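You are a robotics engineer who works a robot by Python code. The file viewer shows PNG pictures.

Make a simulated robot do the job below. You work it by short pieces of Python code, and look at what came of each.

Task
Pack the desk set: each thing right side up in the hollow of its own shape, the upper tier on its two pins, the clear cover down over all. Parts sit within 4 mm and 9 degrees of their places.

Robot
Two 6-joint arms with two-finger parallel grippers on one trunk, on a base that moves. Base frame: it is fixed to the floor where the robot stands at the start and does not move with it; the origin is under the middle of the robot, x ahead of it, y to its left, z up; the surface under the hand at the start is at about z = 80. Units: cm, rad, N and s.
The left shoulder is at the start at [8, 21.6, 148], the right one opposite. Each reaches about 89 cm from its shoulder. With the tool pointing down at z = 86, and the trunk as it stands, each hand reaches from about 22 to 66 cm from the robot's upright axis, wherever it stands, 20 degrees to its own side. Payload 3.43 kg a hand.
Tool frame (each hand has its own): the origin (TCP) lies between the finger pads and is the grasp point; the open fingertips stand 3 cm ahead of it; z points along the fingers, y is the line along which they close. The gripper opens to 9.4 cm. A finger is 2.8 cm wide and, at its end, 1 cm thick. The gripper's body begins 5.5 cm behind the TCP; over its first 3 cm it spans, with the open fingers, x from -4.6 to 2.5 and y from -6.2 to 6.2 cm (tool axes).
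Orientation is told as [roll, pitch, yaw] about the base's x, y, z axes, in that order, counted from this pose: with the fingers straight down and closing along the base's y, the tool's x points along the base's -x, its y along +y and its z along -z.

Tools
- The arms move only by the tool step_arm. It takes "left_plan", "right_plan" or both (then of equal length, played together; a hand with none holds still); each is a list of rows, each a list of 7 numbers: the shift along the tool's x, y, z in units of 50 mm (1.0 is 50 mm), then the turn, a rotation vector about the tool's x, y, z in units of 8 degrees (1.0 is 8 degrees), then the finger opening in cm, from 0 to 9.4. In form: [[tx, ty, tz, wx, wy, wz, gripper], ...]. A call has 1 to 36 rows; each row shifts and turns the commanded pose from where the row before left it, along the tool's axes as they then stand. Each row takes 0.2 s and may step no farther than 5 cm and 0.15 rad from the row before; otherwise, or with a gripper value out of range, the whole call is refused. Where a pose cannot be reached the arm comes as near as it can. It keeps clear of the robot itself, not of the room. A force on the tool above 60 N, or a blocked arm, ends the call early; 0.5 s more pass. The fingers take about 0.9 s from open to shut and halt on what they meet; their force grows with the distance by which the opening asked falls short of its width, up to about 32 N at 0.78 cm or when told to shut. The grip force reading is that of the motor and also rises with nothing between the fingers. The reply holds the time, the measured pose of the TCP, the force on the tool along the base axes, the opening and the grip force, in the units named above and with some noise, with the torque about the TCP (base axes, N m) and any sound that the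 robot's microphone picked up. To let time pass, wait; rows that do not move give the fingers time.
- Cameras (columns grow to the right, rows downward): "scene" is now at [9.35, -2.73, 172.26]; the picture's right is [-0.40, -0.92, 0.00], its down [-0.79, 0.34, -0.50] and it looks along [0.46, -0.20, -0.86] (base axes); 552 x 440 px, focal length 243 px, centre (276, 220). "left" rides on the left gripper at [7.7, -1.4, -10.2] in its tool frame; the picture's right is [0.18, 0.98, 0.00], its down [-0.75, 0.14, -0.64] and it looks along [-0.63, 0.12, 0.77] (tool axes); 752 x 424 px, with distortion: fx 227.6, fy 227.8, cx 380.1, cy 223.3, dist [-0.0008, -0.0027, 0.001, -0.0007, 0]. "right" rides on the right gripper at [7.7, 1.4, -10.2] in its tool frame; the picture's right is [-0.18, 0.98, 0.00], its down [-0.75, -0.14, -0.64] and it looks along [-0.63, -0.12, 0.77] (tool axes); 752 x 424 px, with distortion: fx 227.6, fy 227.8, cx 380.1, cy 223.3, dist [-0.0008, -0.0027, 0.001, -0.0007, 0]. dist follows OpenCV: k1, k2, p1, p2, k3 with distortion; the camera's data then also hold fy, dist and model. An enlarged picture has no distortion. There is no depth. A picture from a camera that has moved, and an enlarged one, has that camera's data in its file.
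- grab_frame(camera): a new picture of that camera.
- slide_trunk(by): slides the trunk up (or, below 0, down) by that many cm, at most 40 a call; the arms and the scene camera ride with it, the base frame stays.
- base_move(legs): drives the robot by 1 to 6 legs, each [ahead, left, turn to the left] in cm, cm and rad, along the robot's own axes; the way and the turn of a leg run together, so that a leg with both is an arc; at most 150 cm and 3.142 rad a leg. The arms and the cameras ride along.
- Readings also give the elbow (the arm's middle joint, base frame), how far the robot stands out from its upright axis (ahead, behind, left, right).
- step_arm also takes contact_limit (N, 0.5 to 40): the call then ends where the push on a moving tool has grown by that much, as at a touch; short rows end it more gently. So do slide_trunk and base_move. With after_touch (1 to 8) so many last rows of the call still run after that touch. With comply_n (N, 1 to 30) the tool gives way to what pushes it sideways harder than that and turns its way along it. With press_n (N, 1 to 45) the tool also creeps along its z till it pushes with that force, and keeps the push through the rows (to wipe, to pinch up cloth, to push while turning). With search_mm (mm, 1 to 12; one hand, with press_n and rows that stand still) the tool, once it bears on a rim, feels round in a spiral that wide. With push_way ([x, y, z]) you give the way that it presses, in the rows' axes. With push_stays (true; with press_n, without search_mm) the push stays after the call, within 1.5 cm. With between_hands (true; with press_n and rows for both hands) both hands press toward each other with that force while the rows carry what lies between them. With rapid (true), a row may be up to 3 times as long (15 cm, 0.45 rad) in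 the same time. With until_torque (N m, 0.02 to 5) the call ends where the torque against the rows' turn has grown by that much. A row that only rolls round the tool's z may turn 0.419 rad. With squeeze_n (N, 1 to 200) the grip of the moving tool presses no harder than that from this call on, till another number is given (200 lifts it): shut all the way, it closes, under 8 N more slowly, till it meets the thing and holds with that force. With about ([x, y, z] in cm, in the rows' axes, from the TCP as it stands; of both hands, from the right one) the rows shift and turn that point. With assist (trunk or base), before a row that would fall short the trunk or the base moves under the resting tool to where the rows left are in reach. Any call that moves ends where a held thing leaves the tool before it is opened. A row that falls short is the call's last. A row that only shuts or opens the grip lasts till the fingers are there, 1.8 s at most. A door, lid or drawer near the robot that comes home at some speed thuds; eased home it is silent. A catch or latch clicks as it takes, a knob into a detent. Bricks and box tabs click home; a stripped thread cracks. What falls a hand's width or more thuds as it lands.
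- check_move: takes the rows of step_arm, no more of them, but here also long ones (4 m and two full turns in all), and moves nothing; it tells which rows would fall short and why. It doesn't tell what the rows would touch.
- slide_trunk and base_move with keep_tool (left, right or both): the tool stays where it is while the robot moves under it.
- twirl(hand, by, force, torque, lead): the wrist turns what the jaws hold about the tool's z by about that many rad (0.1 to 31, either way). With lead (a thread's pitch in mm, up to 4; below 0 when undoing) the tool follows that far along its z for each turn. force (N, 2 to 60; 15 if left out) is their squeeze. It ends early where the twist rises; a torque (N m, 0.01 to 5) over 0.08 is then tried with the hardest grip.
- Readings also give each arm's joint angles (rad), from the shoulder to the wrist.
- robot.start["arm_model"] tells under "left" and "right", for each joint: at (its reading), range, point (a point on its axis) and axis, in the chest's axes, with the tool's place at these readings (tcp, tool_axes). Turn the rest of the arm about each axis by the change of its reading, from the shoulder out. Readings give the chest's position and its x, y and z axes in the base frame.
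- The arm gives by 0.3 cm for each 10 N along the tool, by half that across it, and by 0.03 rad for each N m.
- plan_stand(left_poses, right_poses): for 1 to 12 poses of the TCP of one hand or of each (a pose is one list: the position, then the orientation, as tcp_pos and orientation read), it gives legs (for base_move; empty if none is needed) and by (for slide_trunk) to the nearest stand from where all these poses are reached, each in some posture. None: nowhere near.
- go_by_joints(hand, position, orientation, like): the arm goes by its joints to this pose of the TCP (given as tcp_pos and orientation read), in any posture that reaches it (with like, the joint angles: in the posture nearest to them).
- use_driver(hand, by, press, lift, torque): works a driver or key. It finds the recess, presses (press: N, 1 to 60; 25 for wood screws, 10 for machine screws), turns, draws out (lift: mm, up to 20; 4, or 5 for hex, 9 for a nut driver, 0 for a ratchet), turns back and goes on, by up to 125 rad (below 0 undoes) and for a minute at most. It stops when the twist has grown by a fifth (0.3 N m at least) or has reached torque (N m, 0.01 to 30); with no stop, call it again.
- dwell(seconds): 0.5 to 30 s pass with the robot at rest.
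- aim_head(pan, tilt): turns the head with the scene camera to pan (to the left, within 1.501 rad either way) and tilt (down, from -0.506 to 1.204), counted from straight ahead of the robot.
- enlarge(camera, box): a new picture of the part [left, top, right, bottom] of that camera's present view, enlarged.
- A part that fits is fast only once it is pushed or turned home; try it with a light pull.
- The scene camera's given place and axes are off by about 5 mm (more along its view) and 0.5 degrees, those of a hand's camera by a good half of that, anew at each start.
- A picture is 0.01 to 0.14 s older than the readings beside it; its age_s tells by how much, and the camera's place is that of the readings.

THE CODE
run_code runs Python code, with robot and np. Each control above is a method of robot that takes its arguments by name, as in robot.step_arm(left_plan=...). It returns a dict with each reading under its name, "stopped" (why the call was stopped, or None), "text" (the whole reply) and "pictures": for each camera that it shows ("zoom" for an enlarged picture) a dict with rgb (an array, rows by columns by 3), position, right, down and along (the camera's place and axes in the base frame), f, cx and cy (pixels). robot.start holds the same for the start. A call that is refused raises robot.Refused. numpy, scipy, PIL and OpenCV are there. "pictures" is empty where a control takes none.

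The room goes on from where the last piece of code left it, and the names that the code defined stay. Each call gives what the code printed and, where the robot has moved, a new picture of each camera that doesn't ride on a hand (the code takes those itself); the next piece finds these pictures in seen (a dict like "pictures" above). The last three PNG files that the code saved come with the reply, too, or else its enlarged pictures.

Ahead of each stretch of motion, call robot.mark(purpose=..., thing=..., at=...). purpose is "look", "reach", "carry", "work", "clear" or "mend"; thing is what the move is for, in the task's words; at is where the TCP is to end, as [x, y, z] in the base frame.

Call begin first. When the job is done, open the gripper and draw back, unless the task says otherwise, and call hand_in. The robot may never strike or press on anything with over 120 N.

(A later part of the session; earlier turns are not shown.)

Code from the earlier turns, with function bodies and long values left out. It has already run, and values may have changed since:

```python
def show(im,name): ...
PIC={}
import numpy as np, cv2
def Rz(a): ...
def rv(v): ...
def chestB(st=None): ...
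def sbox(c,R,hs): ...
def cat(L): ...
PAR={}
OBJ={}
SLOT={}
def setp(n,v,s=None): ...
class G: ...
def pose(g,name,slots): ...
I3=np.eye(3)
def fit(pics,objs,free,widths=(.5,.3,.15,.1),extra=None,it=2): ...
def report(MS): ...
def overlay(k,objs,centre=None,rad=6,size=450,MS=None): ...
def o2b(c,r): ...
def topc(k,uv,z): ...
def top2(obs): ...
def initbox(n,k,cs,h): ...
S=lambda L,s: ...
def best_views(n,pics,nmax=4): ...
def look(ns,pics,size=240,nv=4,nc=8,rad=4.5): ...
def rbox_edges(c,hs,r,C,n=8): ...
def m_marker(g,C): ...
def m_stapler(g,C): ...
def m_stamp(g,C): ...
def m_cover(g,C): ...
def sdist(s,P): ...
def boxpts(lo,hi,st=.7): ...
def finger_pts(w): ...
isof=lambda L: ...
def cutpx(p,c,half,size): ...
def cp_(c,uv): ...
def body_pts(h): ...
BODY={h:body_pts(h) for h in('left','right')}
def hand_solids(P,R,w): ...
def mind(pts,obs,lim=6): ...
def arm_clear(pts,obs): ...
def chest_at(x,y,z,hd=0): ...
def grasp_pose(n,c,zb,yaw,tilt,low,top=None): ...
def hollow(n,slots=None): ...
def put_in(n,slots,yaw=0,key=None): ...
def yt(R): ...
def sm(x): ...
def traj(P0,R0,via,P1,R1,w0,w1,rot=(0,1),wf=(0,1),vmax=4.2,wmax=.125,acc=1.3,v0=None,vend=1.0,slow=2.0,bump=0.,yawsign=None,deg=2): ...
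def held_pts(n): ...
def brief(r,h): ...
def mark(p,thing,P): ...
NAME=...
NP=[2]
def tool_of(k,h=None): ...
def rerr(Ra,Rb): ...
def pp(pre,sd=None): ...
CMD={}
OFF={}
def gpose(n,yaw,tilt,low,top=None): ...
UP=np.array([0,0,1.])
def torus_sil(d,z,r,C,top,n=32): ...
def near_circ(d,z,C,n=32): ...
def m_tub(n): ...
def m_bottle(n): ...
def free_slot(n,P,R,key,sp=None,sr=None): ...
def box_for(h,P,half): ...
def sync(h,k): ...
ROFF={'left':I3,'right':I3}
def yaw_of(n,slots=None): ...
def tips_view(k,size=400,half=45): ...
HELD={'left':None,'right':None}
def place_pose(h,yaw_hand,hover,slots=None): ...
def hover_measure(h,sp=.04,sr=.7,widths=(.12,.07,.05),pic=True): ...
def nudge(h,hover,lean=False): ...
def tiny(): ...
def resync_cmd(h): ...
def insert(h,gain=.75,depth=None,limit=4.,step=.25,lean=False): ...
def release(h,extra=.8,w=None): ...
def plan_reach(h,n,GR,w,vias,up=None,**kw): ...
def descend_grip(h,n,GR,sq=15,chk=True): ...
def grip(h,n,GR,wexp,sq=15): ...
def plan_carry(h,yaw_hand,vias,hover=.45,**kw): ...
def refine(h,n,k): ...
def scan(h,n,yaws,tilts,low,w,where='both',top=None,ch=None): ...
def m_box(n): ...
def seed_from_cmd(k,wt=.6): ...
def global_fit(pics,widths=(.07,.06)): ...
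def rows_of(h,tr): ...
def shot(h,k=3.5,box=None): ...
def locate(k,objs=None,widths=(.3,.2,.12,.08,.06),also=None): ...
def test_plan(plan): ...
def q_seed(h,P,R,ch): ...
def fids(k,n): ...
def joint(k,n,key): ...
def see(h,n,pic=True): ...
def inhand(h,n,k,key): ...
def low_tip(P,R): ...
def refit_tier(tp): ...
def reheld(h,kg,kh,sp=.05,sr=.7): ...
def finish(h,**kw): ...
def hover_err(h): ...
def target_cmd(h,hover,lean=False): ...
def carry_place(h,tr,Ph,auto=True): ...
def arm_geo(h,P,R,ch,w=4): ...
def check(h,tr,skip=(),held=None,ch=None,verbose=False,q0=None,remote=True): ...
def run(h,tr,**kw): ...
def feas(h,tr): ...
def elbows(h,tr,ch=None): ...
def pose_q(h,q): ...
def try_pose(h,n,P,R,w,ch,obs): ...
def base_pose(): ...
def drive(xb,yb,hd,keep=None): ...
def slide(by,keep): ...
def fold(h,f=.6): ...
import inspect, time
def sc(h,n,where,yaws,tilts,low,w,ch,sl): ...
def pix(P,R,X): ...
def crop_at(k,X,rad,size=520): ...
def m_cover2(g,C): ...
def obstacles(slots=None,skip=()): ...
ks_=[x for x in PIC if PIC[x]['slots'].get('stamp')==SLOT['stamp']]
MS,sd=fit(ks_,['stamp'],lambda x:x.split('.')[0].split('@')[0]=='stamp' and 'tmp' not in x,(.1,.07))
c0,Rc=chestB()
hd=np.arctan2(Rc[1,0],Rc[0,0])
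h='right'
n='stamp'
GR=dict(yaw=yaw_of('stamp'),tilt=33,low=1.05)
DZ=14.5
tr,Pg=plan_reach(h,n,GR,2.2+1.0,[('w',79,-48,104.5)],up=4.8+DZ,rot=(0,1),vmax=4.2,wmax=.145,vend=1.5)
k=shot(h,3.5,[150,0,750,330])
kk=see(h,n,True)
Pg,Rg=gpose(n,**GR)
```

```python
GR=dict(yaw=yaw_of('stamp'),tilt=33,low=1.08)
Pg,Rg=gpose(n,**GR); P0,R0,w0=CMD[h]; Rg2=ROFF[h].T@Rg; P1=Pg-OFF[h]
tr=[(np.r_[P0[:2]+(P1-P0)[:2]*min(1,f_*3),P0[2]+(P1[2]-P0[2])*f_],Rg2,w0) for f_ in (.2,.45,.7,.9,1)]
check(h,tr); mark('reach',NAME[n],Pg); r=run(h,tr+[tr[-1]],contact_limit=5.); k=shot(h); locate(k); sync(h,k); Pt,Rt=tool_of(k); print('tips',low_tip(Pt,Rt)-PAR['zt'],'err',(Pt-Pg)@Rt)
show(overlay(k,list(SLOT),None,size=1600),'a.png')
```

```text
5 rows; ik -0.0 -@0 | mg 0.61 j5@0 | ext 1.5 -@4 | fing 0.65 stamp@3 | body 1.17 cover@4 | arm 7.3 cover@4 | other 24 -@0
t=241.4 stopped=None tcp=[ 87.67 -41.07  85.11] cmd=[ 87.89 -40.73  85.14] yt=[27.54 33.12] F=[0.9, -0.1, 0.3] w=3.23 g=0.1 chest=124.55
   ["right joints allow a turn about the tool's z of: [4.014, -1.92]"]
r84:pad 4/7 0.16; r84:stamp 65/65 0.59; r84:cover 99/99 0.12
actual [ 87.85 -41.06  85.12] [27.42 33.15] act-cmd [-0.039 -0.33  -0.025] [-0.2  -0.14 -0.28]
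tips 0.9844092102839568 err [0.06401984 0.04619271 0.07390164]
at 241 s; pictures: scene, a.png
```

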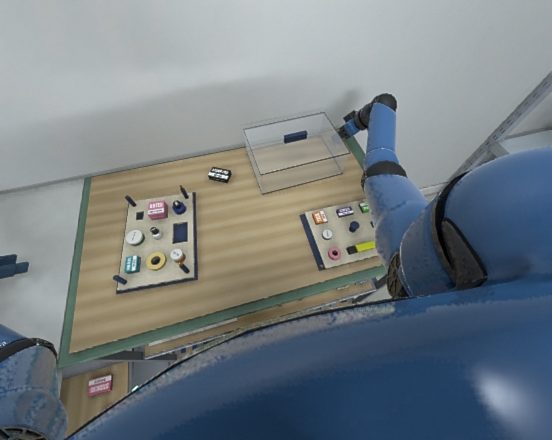

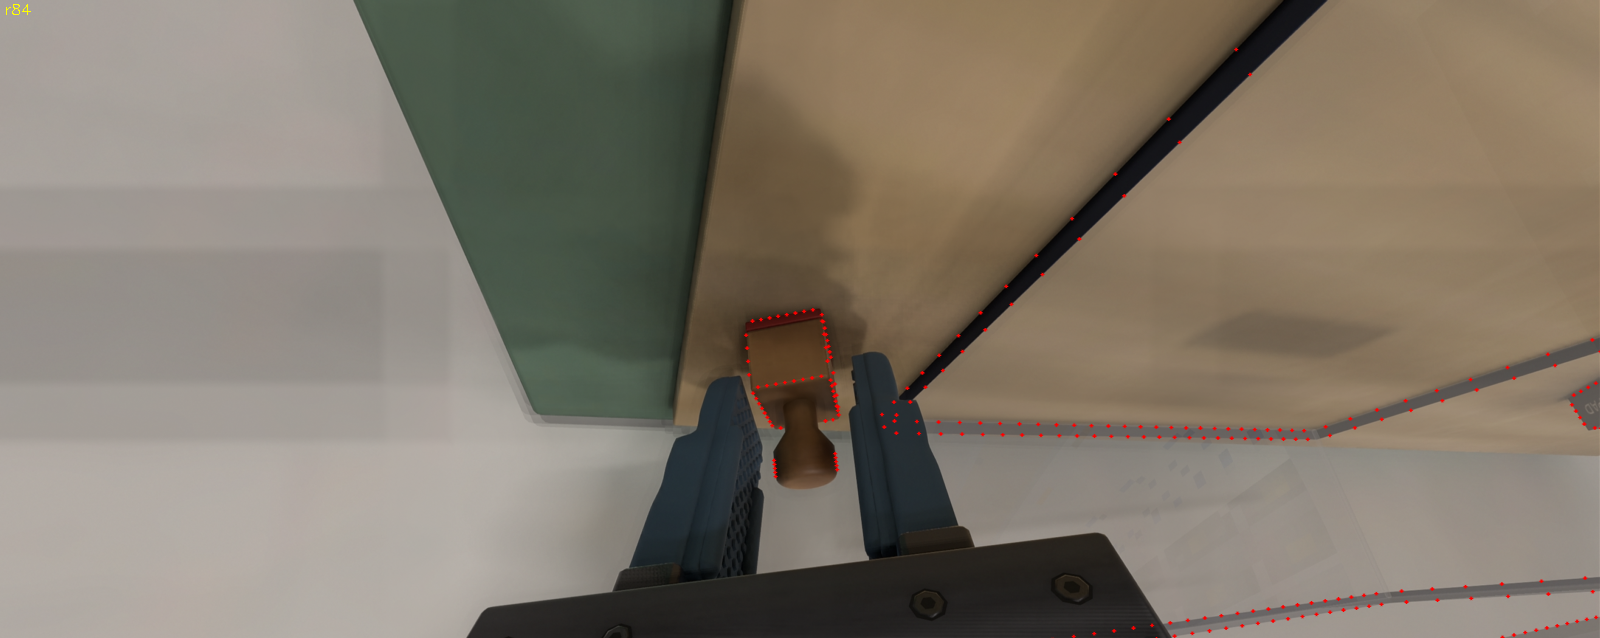

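```python
P0,R0,w0=CMD[h]; r=run(h,[(P0,R0,0.)],squeeze_n=15); assert abs(r[h+'_width']-2.2)<.4
kg=shot(h); inhand(h,n,kg,f'{n}@g{NP[0]}')
show(overlay(kg,[n],pose(G(),n,SLOT)[0]+UP*2,rad=4.5,size=800),'g.png')
fold(h,.5)
for bump in (0,6):
    tr,Ph=plan_carry(h,-4.9,[('a',0,0,1.5),('a',-.3,-.2,8),('w',84.5,-39.5,99),('w',78,-20,101),('w',75,8,98),('w',72,27,95),('b',0,-.3,4.5),('b',0,0,1.2)],hover=.5,vmax=4.6,bump=bump,rot=(.25,.9))
    try: check(h,tr,held=HELD[h],verbose=True); print('ok',bump); break
    except Exception as e: print('fail',bump)
```

```text
t=242.9 stopped=None tcp=[ 87.7  -41.16  85.17] cmd=[ 87.89 -40.73  85.14] yt=[27.54 33.17] F=[-0.3, -0.2, -0.2] w=2.12 g=15.5 chest=124.55
   ["right joints allow a turn about the tool's z of: [4.014, -1.92]"]
r85:pad 4/7 0.04; r85:cover 103/103 0.09; r85:stamp 31/31 1.11
 moved by [0.172 0.073 0.   ] [ 0.    0.   -0.59]
actual [ 87.87 -41.13  85.1 ] [27.42 33.12] act-cmd [-0.015 -0.395 -0.039] [-0.2  -0.11 -0.29]
 in tool [ 1.502 -0.002  4.091] yaw rel -0.57 tips above its bottom 0.97
0 [ 87.9 -41.1  85.8] [28. 33.] 2.1 ik=-0.0- mg=0.66j3 ext=1.7- fing=1.66table body=1.5cover arm=7.7cover other=24- held=0.7table
1 [ 87.8 -41.2  87. ] [28. 33.] 2.1 ik=-0.0- mg=0.66j5 ext=2.1- fing=2.28cover body=2.14cover arm=8.4cover other=24- held=1.85table
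2 [ 87.8 -41.2  89.2] [28. 33.] 2.1 ik=-0.0- mg=0.6j5 ext=2.8- fing=2.34cover body=3.42cover arm=9.8cover other=24- held=3.71cover
3 [ 87.3 -41.1  92.7] [28. 33.] 2.1 ik=-0.0- mg=0.49j5 ext=4.1- fing=2.43cover body=5.55cover arm=11.9cover other=24- held=3.62cover
4 [ 86.1 -40.6  95.9] [28. 33.] 2.1 ik=-0.0- mg=0.38j5 ext=6.1- fing=3.08cover body=6- arm=13.3tier other=24- held=2.99cover
5 [ 84.8 -38.9  97.8] [28. 33.] 2.1 ik=-0.0- mg=0.29j5 ext=8.3- fing=3.26cover body=6- arm=12.1tier other=24- held=2.41cover
6 [ 83.2 -35.5  99.1] [28. 33.] 2.1 ik=-0.0- mg=0.21j5 ext=11.5- fing=4.27cover body=6- arm=10.1tier other=24- held=3.29cover
7 [ 81.7 -31.3  99.8] [28. 33.] 2.1 ik=-0.0- mg=0.15j5 ext=14.7- fing=4.99cover body=6- arm=8.5tier other=24- held=4.03cover
8 [ 80.3 -27.  100.2] [27. 33.] 2.1 ik=-0.0- mg=0.11j5 ext=17.6- fing=3.62cover body=6- arm=7.7tier other=24- held=1.98cover
9 [ 79.2 -22.7 100.4] [26. 33.] 2.1 ik=-0.0- mg=0.09j5 ext=20.2- fing=3.28cover body=6- arm=7.4rings other=24- held=1.99cover
10 [ 78.3 -18.5 100.3] [24. 33.] 2.1 ik=-0.0- mg=0.08j5 ext=22.2- fing=3.67cover body=6- arm=6.6washi other=24- held=2.09cover
11 [ 77.6 -14.3 100.2] [22. 33.] 2.1 ik=-0.0- mg=0.08j5 ext=23.6- fing=3.95cover body=6- arm=6.1washi other=24- held=3.06cover
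12 [ 77.  -10.2  99.9] [19. 33.] 2.1 ik=-0.0- mg=0.1j5 ext=24.4- fing=5.03cover body=6- arm=6.1washi other=24- held=4.07cover
13 [76.5 -6.2 99.5] [16. 33.] 2.1 ik=-0.0- mg=0.12j5 ext=24.6- fing=4.64cover body=6- arm=6.8washi other=24- held=3.68cover
14 [76.  -2.2 99. ] [13. 33.] 2.1 ik=-0.0- mg=0.14j5 ext=24.2- fing=4.35cover body=6- arm=7.3table other=24- held=3.76cover
15 [75.6  1.8 98.6] [10. 33.] 2.1 ik=-0.0- mg=0.16j5 ext=23.4- fing=6- body=6- arm=7.4table other=24- held=6-
16 [75.1  5.8 98.1] [ 7. 33.] 2.1 ik=-0.0- mg=0.18j5 ext=22.0- fing=6- body=6- arm=7.8table other=24- held=6-
17 [74.6  9.8 97.6] [ 4. 33.] 2.1 ik=-0.0- mg=0.2j5 ext=20.2- fing=6- body=6- arm=8.4table other=24- held=6-
18 [74.  13.9 97. ] [ 1. 33.] 2.1 ik=-0.0- mg=0.22j5 ext=18.1- fing=5.86tray body=6- arm=9.2table other=24- held=5.59tray
19 [73.4 18.1 96.4] [-1. 33.] 2.1 ik=-0.0- mg=0.25j5 ext=15.6- fing=4.48tray body=6- arm=10.3table other=24- held=3.25tray
20 [72.7 22.3 95.6] [-3. 33.] 2.1 ik=-0.0- mg=0.29j5 ext=12.8- fing=4.2tray body=6- arm=11.7table other=24- held=2.86tray
21 [72.2 26.6 94.6] [-4. 33.] 2.1 ik=-0.0- mg=0.34j5 ext=9.8- fing=5.65ink body=6- arm=11.6tray other=21.9arm held=5.02notes
22 [71.8 30.8 93.1] [-4. 33.] 2.1 ik=-0.0- mg=0.43j5 ext=6.6- fing=4.54notes body=6- arm=11.3tray other=19.6arm held=3.57notes
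23 [71.6 33.6 91.4] [-4. 33.] 2.1 ik=-0.0- mg=0.52j5 ext=4.1- fing=2.88notes body=6- arm=11.4tray other=17.32arm held=2.51notes
24 [71.6 34.5 89.6] [-4. 33.] 2.1 ik=-0.0- mg=0.59j5 ext=2.9- fing=1.93notes body=6- arm=11.1tray other=16.22arm held=2.55tray
25 [71.6 34.6 88.5] [-4. 33.] 2.1 ik=-0.0- mg=0.62j5 ext=2.6- fing=1.59notes body=5.75fluid arm=10.6tray other=16.11arm held=2.04tray
26 [71.6 34.6 87.6] [-4. 33.] 2.1 ik=-0.0- mg=0.64j5 ext=2.3- fing=1.08notes body=4.93fluid arm=10.2tray other=16.01arm held=1.16tray
27 [71.6 34.6 87. ] [-4. 33.] 2.1 ik=-0.0- mg=0.66j5 ext=2.1- fing=0.91notes body=4.32fluid arm=9.9tray other=15.86arm held=0.49tray
28 rows; ik -0.0 -@0 | mg 0.08 j5@10 | ext 1.7 -@0 | fing 0.91 notes@27 | body 1.5 cover@0 | arm 6.1 washi@11 | other 15.86 arm@27 | held 0.49 tray@27
  held: [0.7, 1.85, 3.71, 3.62, 2.99, 2.41, 3.29, 4.03, 1.98, 1.99, 2.09, 3.06, 4.07, 3.68, 3.76, 6, 6, 6, 5.59, 3.25, 2.86, 5.02, 3.57, 2.51, 2.55, 2.04, 1.16, 0.49]
ok 0
at 243 s; pictures: scene, g.png
```

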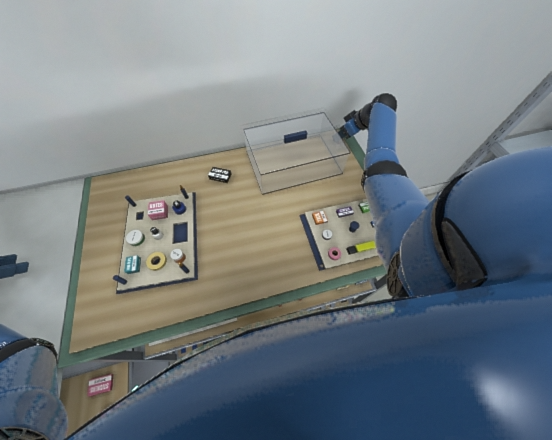

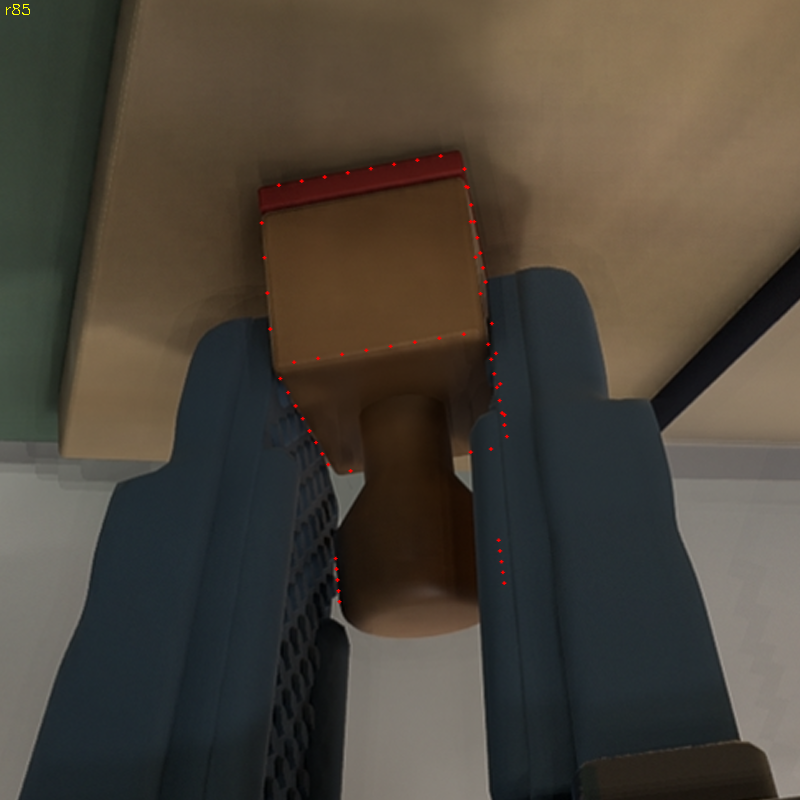

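```python
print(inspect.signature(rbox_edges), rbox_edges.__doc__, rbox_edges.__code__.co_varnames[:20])
o=m_stamp(G(),np.array([-10,0,10.])); print([getattr(x,'shape',x) for x in o[:3]],o[3])
c=pose(G(),n,SLOT)[0]+UP*2
show(np.hstack([overlay(k_,[n],c,rad=3.6,size=520) for k_ in('r80','r84',kg)]),'a.png')
show(np.hstack([overlay(k_,[],c,rad=3.6,size=520) for k_ in('r80','r83','s81')]),'b.png')
```

```text
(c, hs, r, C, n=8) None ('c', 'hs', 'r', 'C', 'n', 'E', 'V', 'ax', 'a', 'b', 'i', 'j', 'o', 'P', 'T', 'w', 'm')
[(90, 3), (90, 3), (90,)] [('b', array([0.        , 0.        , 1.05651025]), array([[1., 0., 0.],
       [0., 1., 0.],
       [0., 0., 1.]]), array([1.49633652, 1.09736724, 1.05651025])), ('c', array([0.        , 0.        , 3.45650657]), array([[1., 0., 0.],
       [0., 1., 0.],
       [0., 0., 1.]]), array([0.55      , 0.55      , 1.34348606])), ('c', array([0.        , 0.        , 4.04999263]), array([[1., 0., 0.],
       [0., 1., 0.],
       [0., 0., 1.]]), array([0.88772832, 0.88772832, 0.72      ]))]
at 243 s; pictures: a.png, b.png
```

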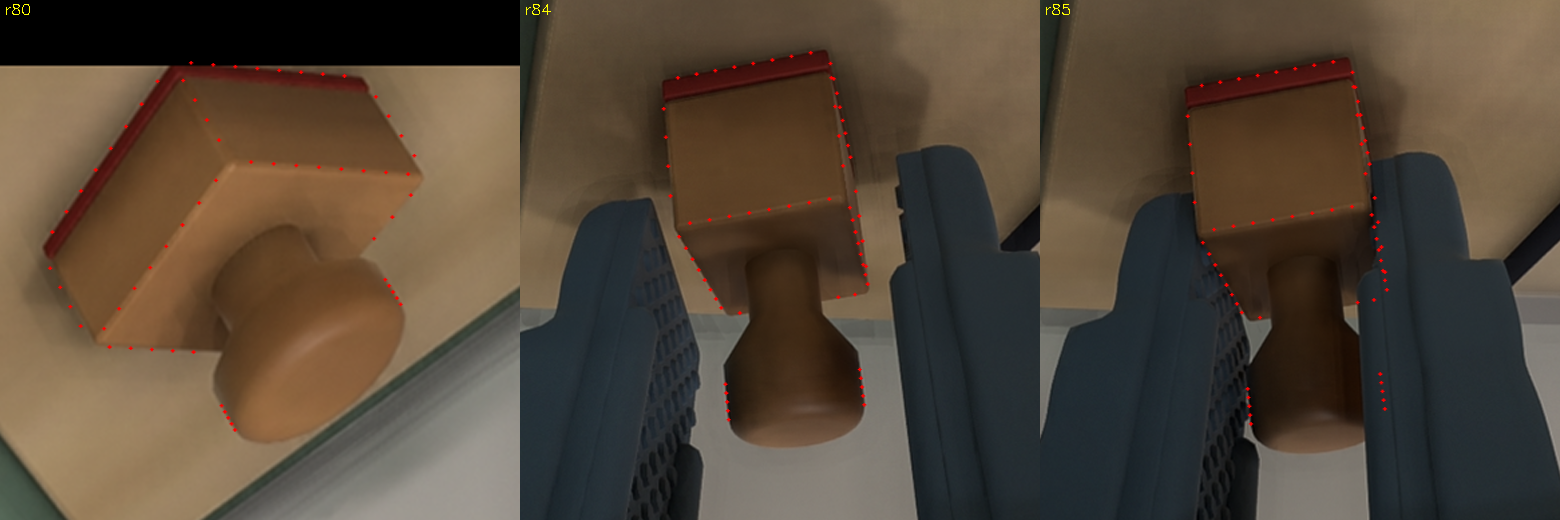

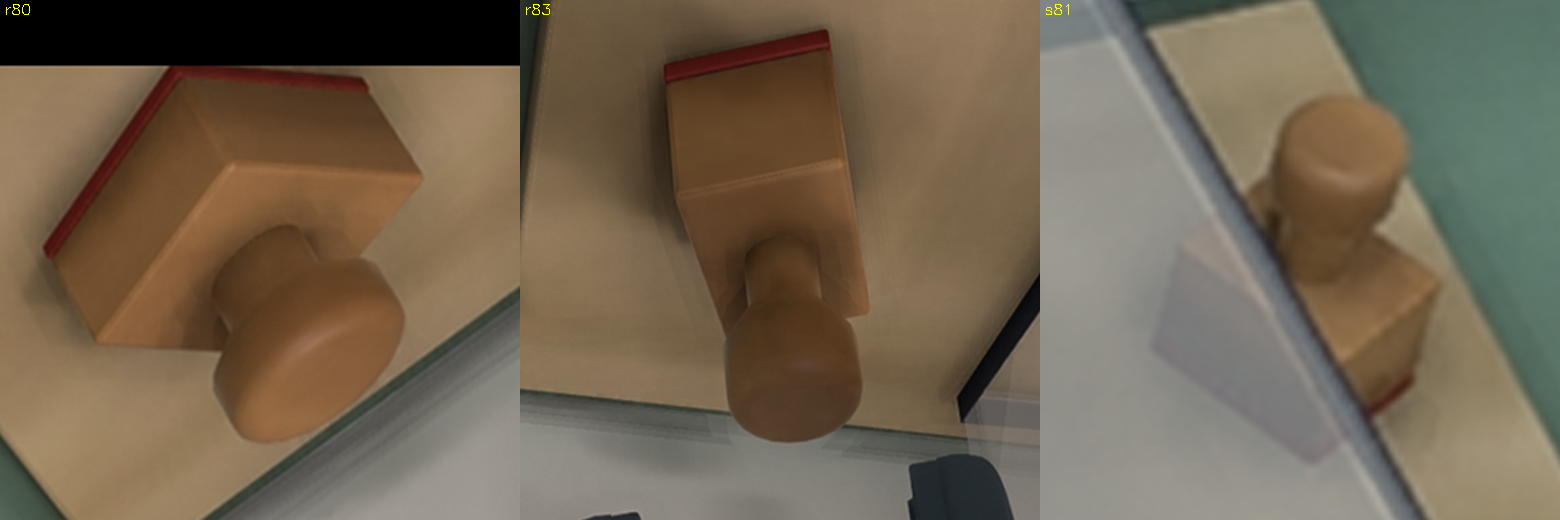

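```python
o=rbox_edges(np.array([0,0,1.]),np.array([1.5,1.1,1]),.1,np.array([-10,0,10.]),8); print(type(o),len(o),[type(x) for x in o],[len(x) for x in o])
m_stamp1=m_stamp
o1=m_stamp1(G(),np.array([-10,0,10.])); print(np.round(o1[0][-12:],2))
```

```text
<class 'tuple'> 3 [<class 'list'>, <class 'list'>, <class 'tuple'>] [12, 12, 4]
[[ 1.5   1.1   1.27]
 [ 1.5   1.1   1.69]
 [-0.08  0.88  3.8 ]
 [-0.08  0.88  3.93]
 [-0.08  0.88  4.05]
 [-0.08  0.88  4.17]
 [-0.08  0.88  4.29]
 [-0.08 -0.88  3.8 ]
 [-0.08 -0.88  3.93]
 [-0.08 -0.88  4.05]
 [-0.08 -0.88  4.17]
 [-0.08 -0.88  4.29]]
at 243 s; pictures: none, as the robot has not moved
```

```python
print([np.shape(x) for x in o[0][0]],np.shape(o[1][0]))
setp('stamp.r',.1,.04); setp('stamp.hr',.3,.1); setp('stamp.r2',.06,.02); setp('stamp.h1',2.15,.2)
def m_stamp2(g,C):
    a,b,h1,r,hr,r2=[g('stamp.'+k) for k in('a','b','h1','r','hr','r2')]
    p1,d1,v1,sol=m_stamp1(g,C)
    E1,V1,s1=rbox_edges(np.array([0,0,(hr+h1)/2]),np.array([a/2,b/2,(h1-hr)/2]),r,C,8)
    E2,V2,s2=rbox_edges(np.array([0,0,hr/2]),np.array([a/2,b/2,hr/2]),r2,C,8)
    p,d=cat(E1+E2); v=np.concatenate(V1+V2).astype(bool); N1=sum(len(e[0]) for e in E1); idx=np.arange(len(p))
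    v&=np.where(idx<N1,p[:,2]>hr+.25,p[:,2]<hr/2-.03)
    sol=[sbox([0,0,h1/2],I3,[a/2-.04,b/2-.04,h1/2-.04])]+sol[1:]
    return np.vstack([p,p1[-10:]]),np.vstack([d,d1[-10:]]),np.r_[v,v1[-10:]],sol
OBJ['stamp']=m_stamp2
for k_ in('r83','r84'): PIC[k_]['slots']['stamp']=('rest','stamp@0')
ks_=[x for x in PIC if PIC[x]['slots'].get('stamp') is not None and x not in('r82',)]
MS,sd=fit(ks_,['stamp'],lambda x:x.split('.')[0].split('@')[0]=='stamp' and 'tmp' not in x,(.1,.07,.05)); report(MS[-7:])
print({k:round(float(v),3) for k,v in PAR.items() if k.startswith('stamp') and 'tmp' not in k})
P1,R1=pose(G(),n,SLOT); Pt,Rt=tool_of(kg); print('in tool',(P1-Pt)@Rt,'was',HELD[h][1],'yaw rel',yaw_of(n)-yt(Rt)[0])
show(np.hstack([overlay(k_,[n],c,rad=3.6,size=520) for k_ in('r80','r84',kg)]),'a.png')
```

```text
[(8, 3), (8, 3)] (8,)
l69:stamp 5/5 0.17; l79:stamp 51/51 0.25; r80:stamp 34/35 0.19; s81:stamp 42/48 0.16; r83:stamp 47/47 0.34; r84:stamp 49/49 0.28; r85:stamp 5/29 0.67
{'stamp@0.x': 88.571, 'stamp@0.y': -40.741, 'stamp@0.yaw': 27.751, 'stamp.a': 3.002, 'stamp.b': 2.195, 'stamp.h1': 2.169, 'stamp.h': 4.8, 'stamp.kd': 1.777, 'stamp@p83.x': 88.567, 'stamp@p83.y': -40.745, 'stamp@p83.yaw': 27.43, 'stamp@g86.x': 88.418, 'stamp@g86.y': -41.088, 'stamp@g86.yaw': 31.143, 'stamp.r': 0.092, 'stamp.hr': 0.3, 'stamp.r2': 0.023}
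in tool [ 1.90052607 -0.22342549  3.83079506] was [ 1.50207438 -0.0021775   4.09136408] yaw rel 3.7269012959425005
at 243 s; pictures: a.png
```

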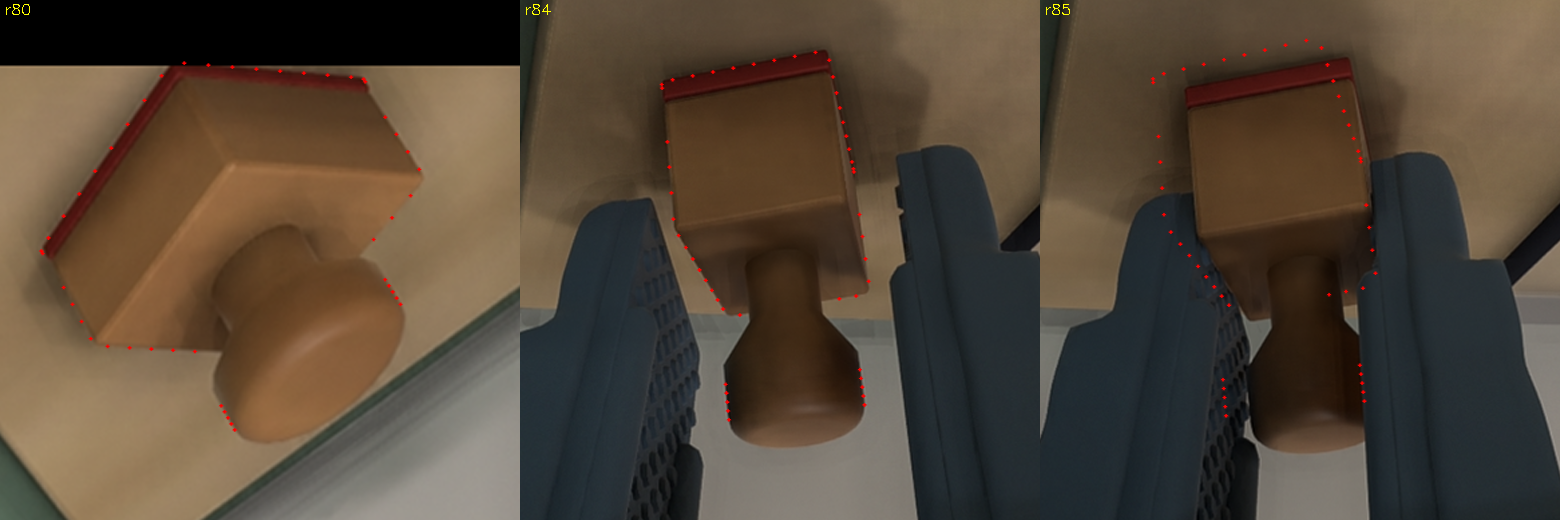

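```python
STAMP_HELD=[True]
def m_stamp3(g,C):
    p,d,v,sol=m_stamp2(g,C)
    if STAMP_HELD[0]: v=v&((p[:,0]<-1.3)&(p[:,2]<1.3)|((p[:,0]>1.35)&(p[:,2]>1.9)&(abs(d[:,1])>.9)&(p[:,1]<.6)))
    return p,d,v,sol
OBJ['stamp']=m_stamp3
key=SLOT[n][1]; p0,R0_=pose(G(),n,PIC['r84']['slots']); yw=yt(Rt)[0]
p=p0+R0_[:,0]*.14; p=p-((p-Pt)@Rt[:,1])*Rt[:,1]
setp(key+'.x',p[0],.05); setp(key+'.y',p[1],.05); setp(key+'.yaw',yw,.15)
MS,sd=fit([kg],[n],lambda x:x.startswith(key+'.'),(.06,.05,.04)); report(MS)
P1,R1=pose(G(),n,SLOT); print('moved',(P1-p0)@R0_,'in tool',(P1-Pt)@Rt,'yaw rel',yaw_of(n)-yw)
HELD[h]=(n,(P1-Pt)@Rt,Rt.T@R1)+HELD[h][3:]
show(overlay(kg,[n],c,rad=3.6,size=700),'a.png')
```

```text
r85:stamp 14/14 0.16
moved [ 0.13213085 -0.01289477  0.        ] in tool [1.54199304 0.00186715 4.06533263] yaw rel 0.002961315303746659
at 243 s; pictures: a.png
```

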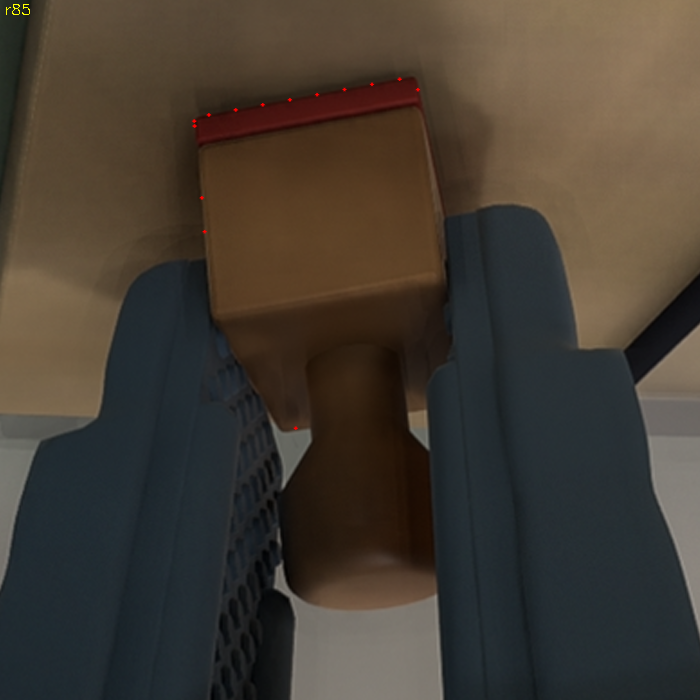

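```python
tr,Ph=plan_carry(h,-4.9,[('a',0,0,1.5),('a',-.3,-.3,8),('w',84,-40.5,99),('w',77,-21,100.5),('w',74.5,8,98),('w',72,27,95.5),('b',0,-.2,4.8),('b',0,0,1.2)],hover=.5,vmax=4.6,bump=4,rot=(.25,.9))
check(h,tr,held=HELD[h]); mark('carry',NAME[n],Ph-UP*1.3); r=run(h,tr+[tr[-1]]); assert r['stopped'] is None
USECOVER=False; k=hover_measure(h,sp=.02,sr=.25,widths=(.06,.05)); print(hover_err(h))
```

```text
28 rows; ik -0.0 -@0 | mg 0.08 j5@9 | ext 1.7 -@0 | fing 0.92 notes@27 | body 1.51 cover@0 | arm 5.1 washi@11 | other 15.82 arm@27 | held 0.49 tray@27
  held: [0.71, 1.9, 3.76, 3.79, 3.51, 2.89, 3.2, 3.83, 2.32, 1.9, 2.3, 3.02, 3.73, 3.41, 3.4, 6, 6, 6, 5.91, 3.6, 3.2, 5.46, 3.96, 2.76, 2.54, 2.07, 1.17, 0.49]
t=248.9 stopped=None tcp=[71.74 34.93 86.61] cmd=[71.61 34.82 87.  ] yt=[-5.07 33.29] F=[-0.1, -0.4, -1.1] w=2.12 g=15.3 chest=124.55
   ["right joints allow a turn about the tool's z of: [1.92, -4.014]"]
r86:tray 94/100 0.50; r86:pad 20/39 1.00
 held resid 0.77 -> r86:stamp 4/4 0.44
 slip(tool) [-0.003  0.005 -0.001] [ 0.02213583 -0.00179246 -0.0026062 ]
actual [71.91 34.9  86.51] [-5.17 33.38] act-cmd [ 0.304  0.084 -0.492] [-0.21 -0.24 -0.22]
 stamp bottom - hollow floor [0.327 0.148 0.919] above rim 0.023 yaw err -0.23 lean [-0.24  0.23]
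(np.float64(0.3584034978863346), np.float64(0.23490623470172523), np.float64(0.3336541472391668), np.float64(0.022507094964679508))
at 249 s; pictures: scene, a.png
```

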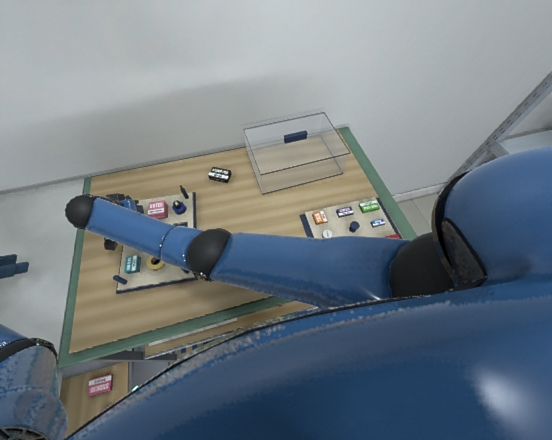

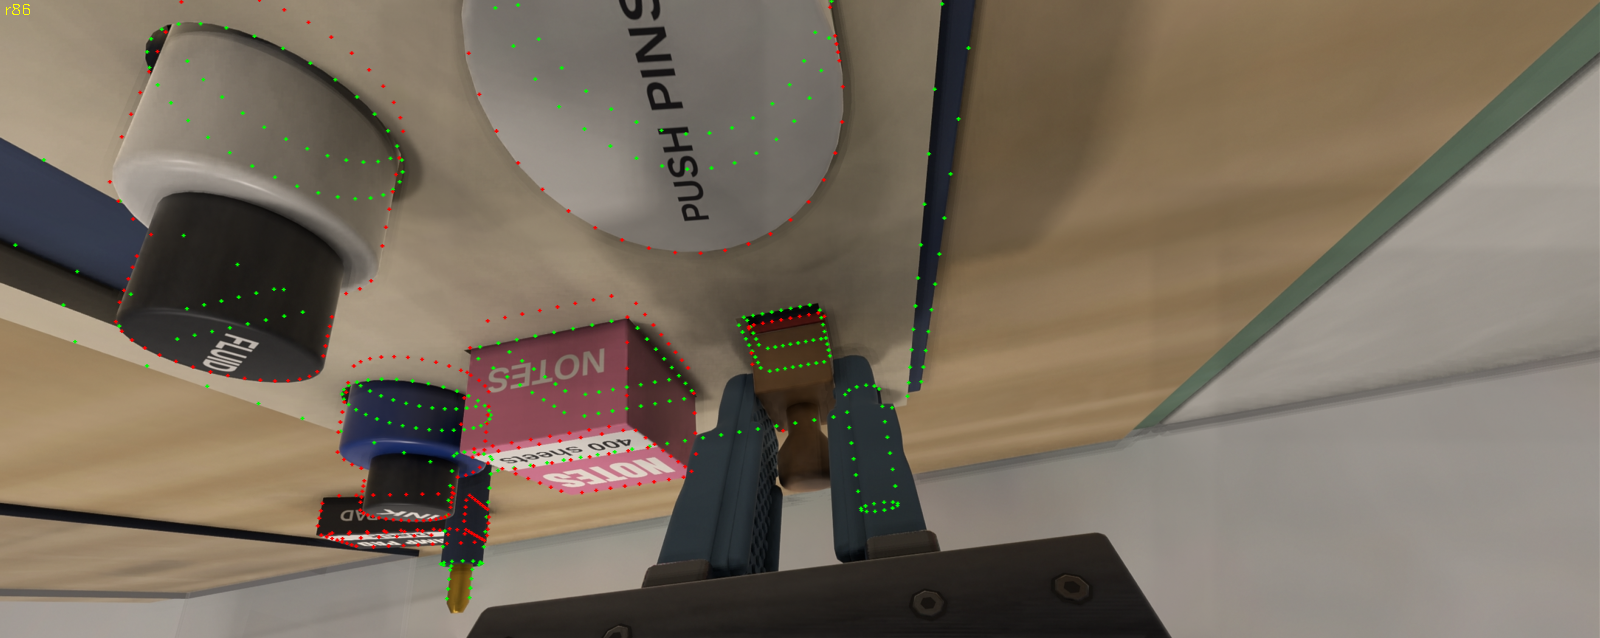

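```python
P0,R0,w0=CMD[h]; CMD[h]=(P0,rv(np.radians([-.28,-.12,-.24]))@R0,w0); fold(h,1.)
MS,sd=fit([k],['tray'],lambda x:x.startswith(f'pic.{k}.'),(.12,.08,.06,.05)); report(MS)
reheld(h,None,k,sp=.02,sr=.25)
kl=shot('left',4,[100,0,520,260]); MS,sd=fit([kl],['tray','pad','tier'],lambda x:x.startswith(f'pic.{kl}.'),(.3,.2,.12,.08)); report(MS)
STAMP_HELD[0]=False
show(np.hstack([overlay(k,['tray','stamp'],hollow(n)[1]+UP*1.5,rad=4,size=750),overlay(kl,['tray','stamp'],hollow(n)[1]+UP*1.5,rad=5,size=750)]),'a.png'); STAMP_HELD[0]=True
```

```text
r86:tray 89/93 0.24
r86:stamp 4/4 0.31
 slip [-0.003  0.002 -0.001] [ 0.01665473 -0.00180774 -0.01092483]
actual [71.93 34.89 86.5 ] [-5.19 33.26] act-cmd [ 0.02  -0.011 -0.009] [ 0.19 -0.01  0.  ]
 stamp bottom - hollow floor [0.34  0.147 0.911] yaw err -0.25 lean [-0.13  0.12]
l87:tray 116/116 0.44; l87:pad 10/10 0.37; l87:tier 31/31 0.11
at 249 s; pictures: a.png
```

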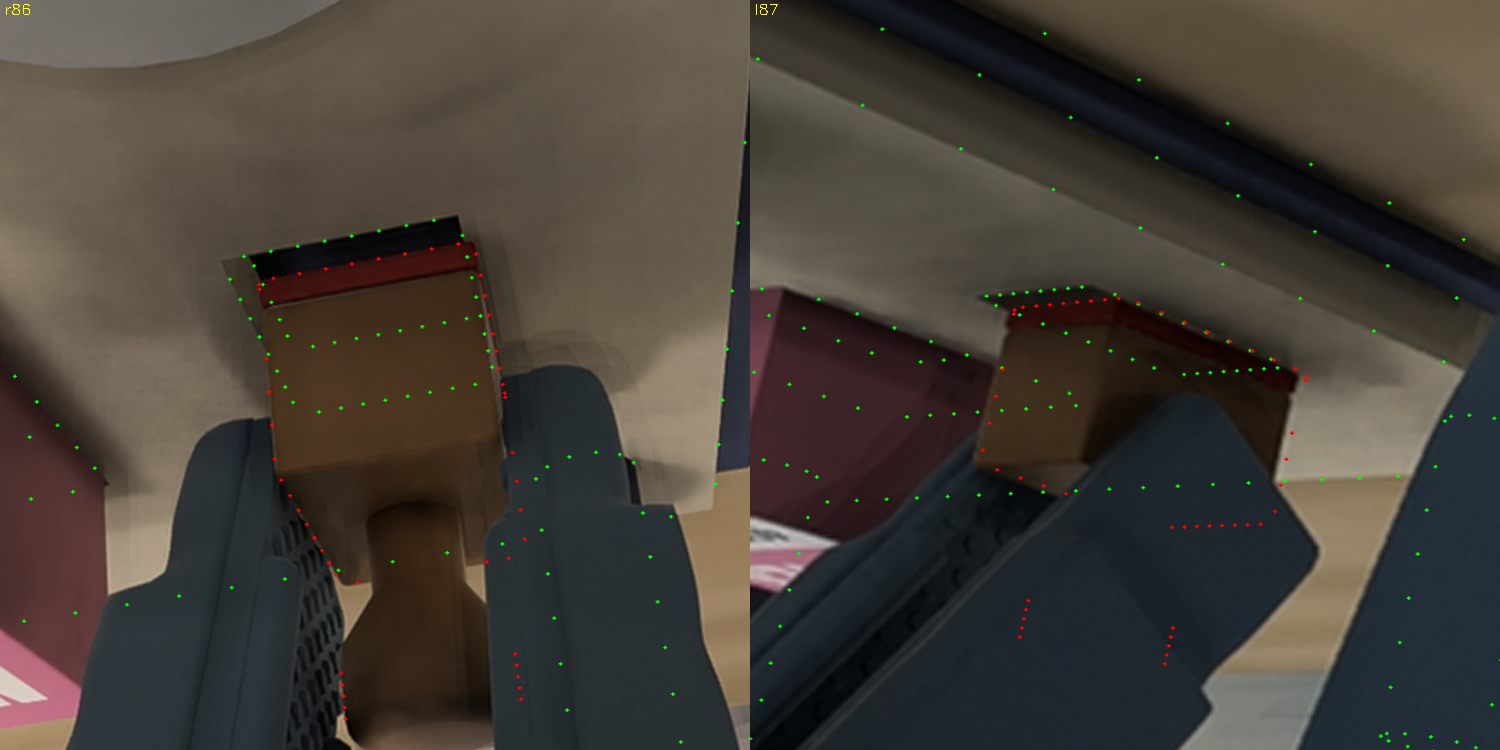

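```python
def m_stamp3(g,C):
    p,d,v,sol=m_stamp2(g,C)
    if STAMP_HELD[0]:
        if abs(C[1])>abs(C[0]): v=v&((p[:,2]<1.0)|((abs(p[:,0])>1.3)&(p[:,2]<1.7)))
        else: v=v&((p[:,0]<-1.3)&(p[:,2]<1.3)|((p[:,0]>1.35)&(p[:,2]>1.9)&(abs(d[:,1])>.9)&(p[:,1]<.6)))
    return p,d,v,sol
OBJ['stamp']=m_stamp3
def two_view(h,n,kr,kl,par,sp=.1,sr=.3,widths=(.12,.08,.06,.05)):
    key=SLOT[n][1]; P,R=pose(G(),n,SLOT); free_slot(n,P,R,key,sp,sr)
    for k_ in(kr,kl): PIC[k_]['slots'][n]=SLOT[n]
    MS,sd=fit([kr,kl],[n,par],lambda x:x.startswith(key+'.') or x.startswith(f'pic.{kr}.') or x.startswith(f'pic.{kl}.'),widths); report(MS)
    P1,R1=pose(G(),n,SLOT); Pt,Rt=tool_of(kr); print('shift',np.round(P1-P,3),'in tool',np.round((P1-Pt)@Rt,3),'was',np.round(HELD[h][1],3))
    HELD[h]=(n,(P1-Pt)@Rt,Rt.T@R1)+HELD[h][3:]; sync(h,kr); return P1,R1
P1,R1=two_view(h,n,k,kl,'tray'); print(np.round(P1-hollow(n)[1],3),hover_err(h))
show(np.hstack([overlay(k,['tray','stamp'],hollow(n)[1]+UP*1.5,rad=4,size=750),overlay(kl,['tray','stamp'],hollow(n)[1]+UP*1.5,rad=5,size=750)]),'a.png')
```

```text
r86:stamp 6/6 0.27; r86:tray 88/92 0.24; l87:stamp 5/5 0.81; l87:tray 112/115 0.25
shift [-0.058  0.017  0.04 ] in tool [1.563 0.021 3.997] was [1.536 0.008 4.063]
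actual [71.93 34.89 86.5 ] [-5.18 33.26] act-cmd [ 0.019 -0.012 -0.01 ] [ 0.19 -0.01  0.  ]
[0.282 0.164 0.95 ] (np.float64(0.3263204188035919), np.float64(0.26751818560801865), np.float64(0.20019121656883684), np.float64(0.053675439759713894))
at 249 s; pictures: a.png
```

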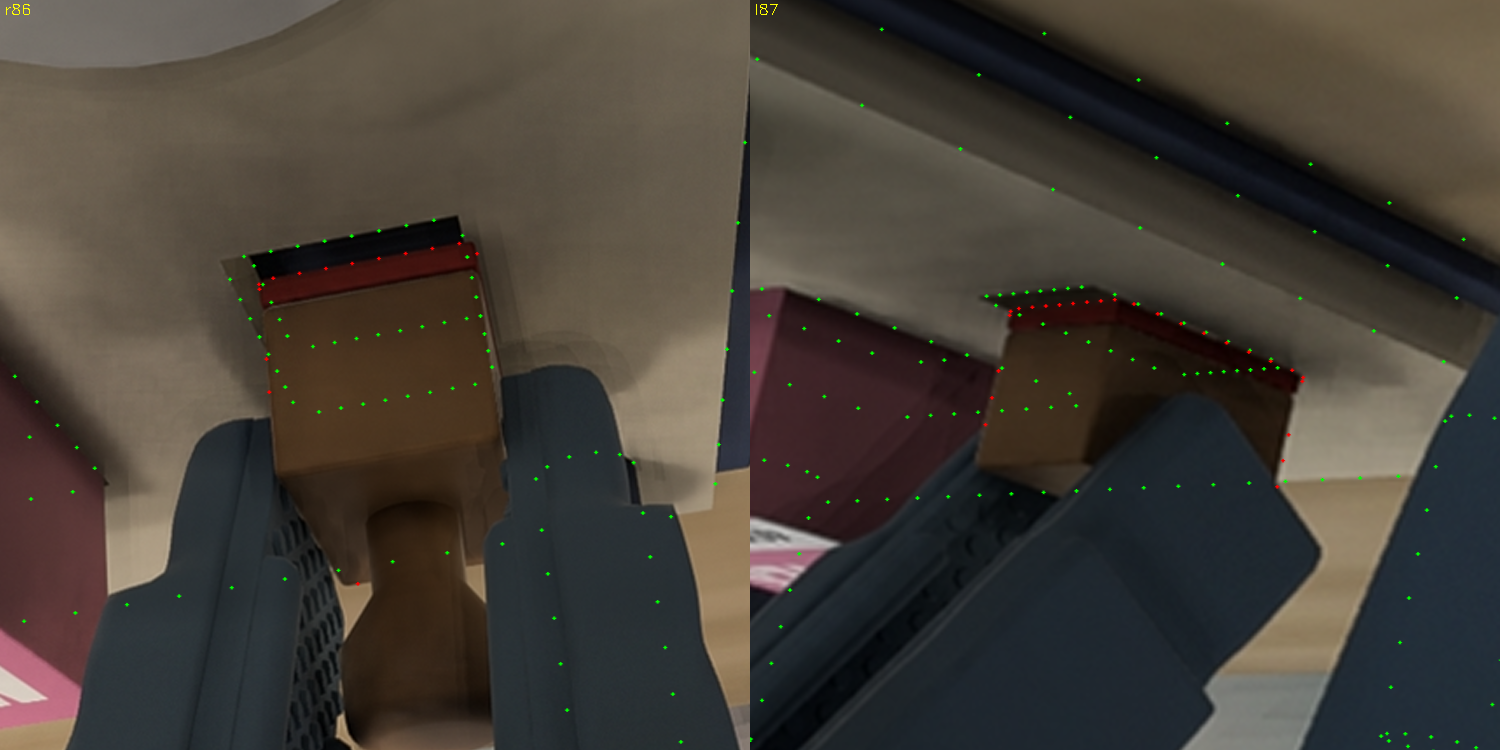

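```python
P0,R0,w0=CMD[h]; R1=Rz(np.radians(.25))@R0
P1=P0+np.array([-.27,-.17,.17])
run(h,[(P0+[-.13,-.08,.2],R1,w0),(P1,R1,w0),(P1,R1,w0)])
def remeasure(h,n,par,box=[100,0,520,260],sp=.04,sr=.25):
    Pt,Rt=CMD[h][0]+OFF[h],CMD[h][1]; _,p_,R_=HELD[h][:3]; key=f'{n}@h{NP[0]}'
    SLOT[n]=free_slot(n,Pt+Rt@p_,Rt@R_,key); kr=shot(h); kl=shot('left',4,box)
    for k_ in(kr,kl): MS,sd=fit([k_],[par],lambda x:x.startswith(f'pic.{k_}.'),(.3,.2,.12,.08,.06))
    Pt,Rt=tool_of(kr); free_slot(n,Pt+Rt@p_,Rt@R_,key)
    two_view(h,n,kr,kl,par,sp,sr,(.08,.06,.05)); return kr,kl
k,kl=remeasure(h,n,'tray'); print(np.round(pose(G(),n,SLOT)[0]-hollow(n)[1],3),hover_err(h))
show(np.hstack([overlay(k,['tray','stamp'],hollow(n)[1]+UP*1.5,rad=4,size=750),overlay(kl,['tray','stamp'],hollow(n)[1]+UP*1.5,rad=5,size=750)]),'a.png')
```

```text
t=249.8 stopped=None tcp=[71.38 34.76 86.73] cmd=[71.64 34.73 86.68] yt=[-5.   33.29] F=[1.0, 0.3, -0.6] w=2.12 g=16.0 chest=124.55
   ["right joints allow a turn about the tool's z of: [1.92, -4.014]"]
r88:stamp 14/14 0.11; r88:tray 98/99 0.25; l89:stamp 17/18 0.13; l89:tray 115/120 0.25
shift [-0.003  0.002  0.003] in tool [1.564 0.023 3.992] was [1.563 0.021 3.997]
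actual [71.61 34.74 86.7 ] [-5.19 33.28] act-cmd [-0.037  0.006  0.022] [ 0.23 -0.03 -0.25]
[-0.045  0.018  1.156] (np.float64(0.04872844086219478), np.float64(0.28238252500214855), np.float64(0.20589678251171545), np.float64(0.2596646091625121))
at 250 s; pictures: scene, a.png
```

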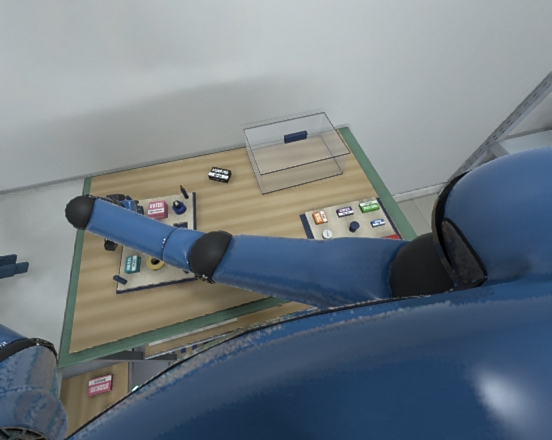

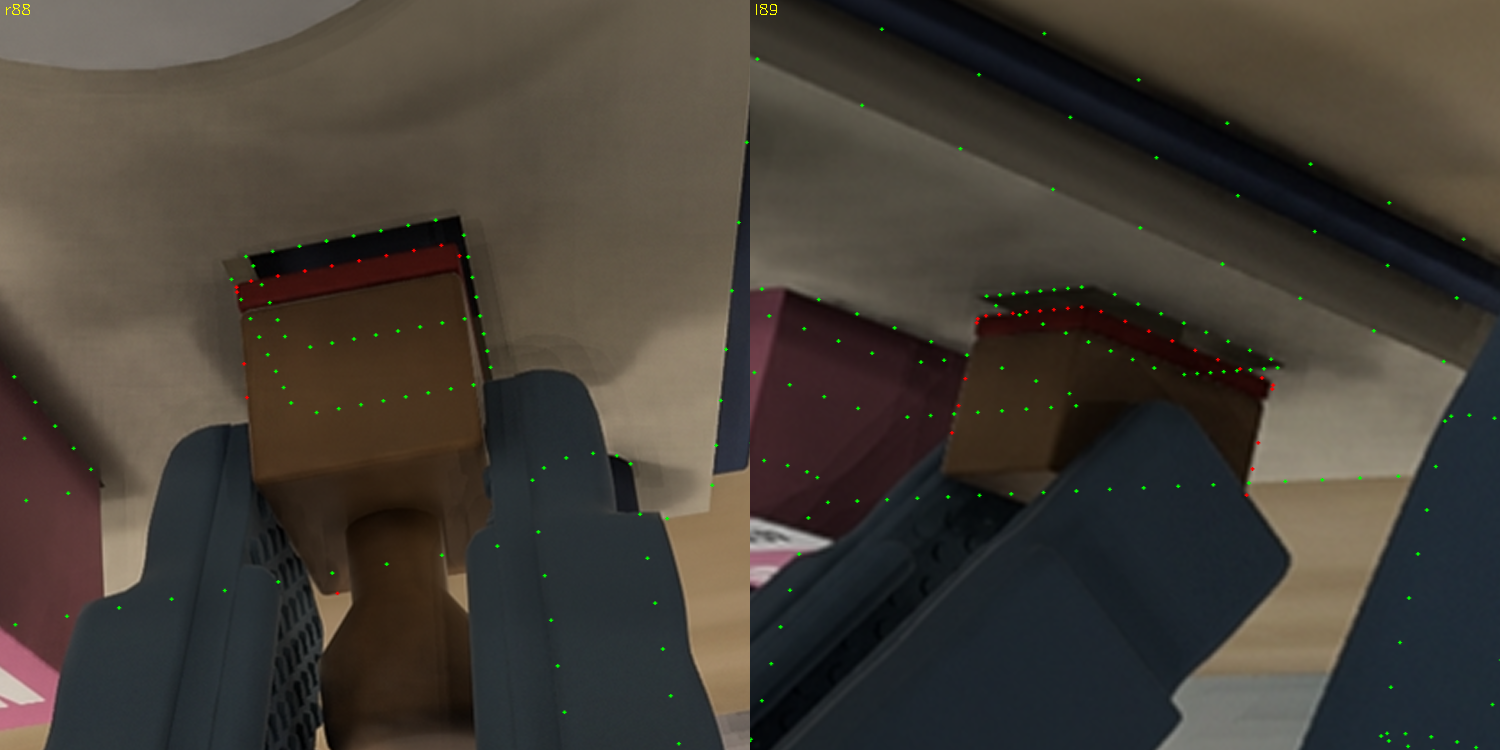

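```python
Pt,Rt=tool_of(k); tips=low_tip(Pt,Rt)-pose(G(),n,SLOT)[0][2]; depth=min(.85,tips-.14); above=hover_err(h)[3]; print(tips,depth,above)
P0,R0,w0=CMD[h]; P1=P0+[.035,-.012,0]; dz=above+depth
r=run(h,[(P1-UP*z,R0,w0) for z in np.linspace(.15,dz,5)],contact_limit=4.)
k,kl=remeasure(h,n,'tray'); print(np.round(pose(G(),n,SLOT)[0]-hollow(n)[1],3),hover_err(h))
show(np.hstack([overlay(k,['tray','stamp'],hollow(n)[1]+UP*1.5,rad=4,size=750),overlay(kl,['tray','stamp'],hollow(n)[1]+UP*1.5,rad=5,size=750)]),'a.png')
```

```text
0.9190029973039628 0.7790029973039628 0.2596646091625121
t=251.1 stopped=None tcp=[71.39 34.79 85.89] cmd=[71.68 34.72 85.64] yt=[-5.   33.29] F=[-0.6, -0.6, 0.2] w=2.12 g=16.3 chest=124.55
   ["right joints allow a turn about the tool's z of: [1.92, -4.014]"]
r90:stamp 3/3 0.53; r90:tray 71/72 0.24; l91:stamp 3/3 0.06; l91:tray 101/106 0.22
shift [-0.005 -0.004  0.003] in tool [1.566 0.018 3.987] was [1.564 0.023 3.992]
actual [71.66 34.72 85.82] [-5.2  33.25] act-cmd [-0.023  0.007  0.181] [ 0.24 -0.   -0.26]
[-0.004  0.002  0.279] (np.float64(0.0044169333983909015), np.float64(0.2914349046166649), np.float64(0.18255979378136963), np.float64(-0.617394525941479))
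at 251 s; pictures: scene, a.png
```

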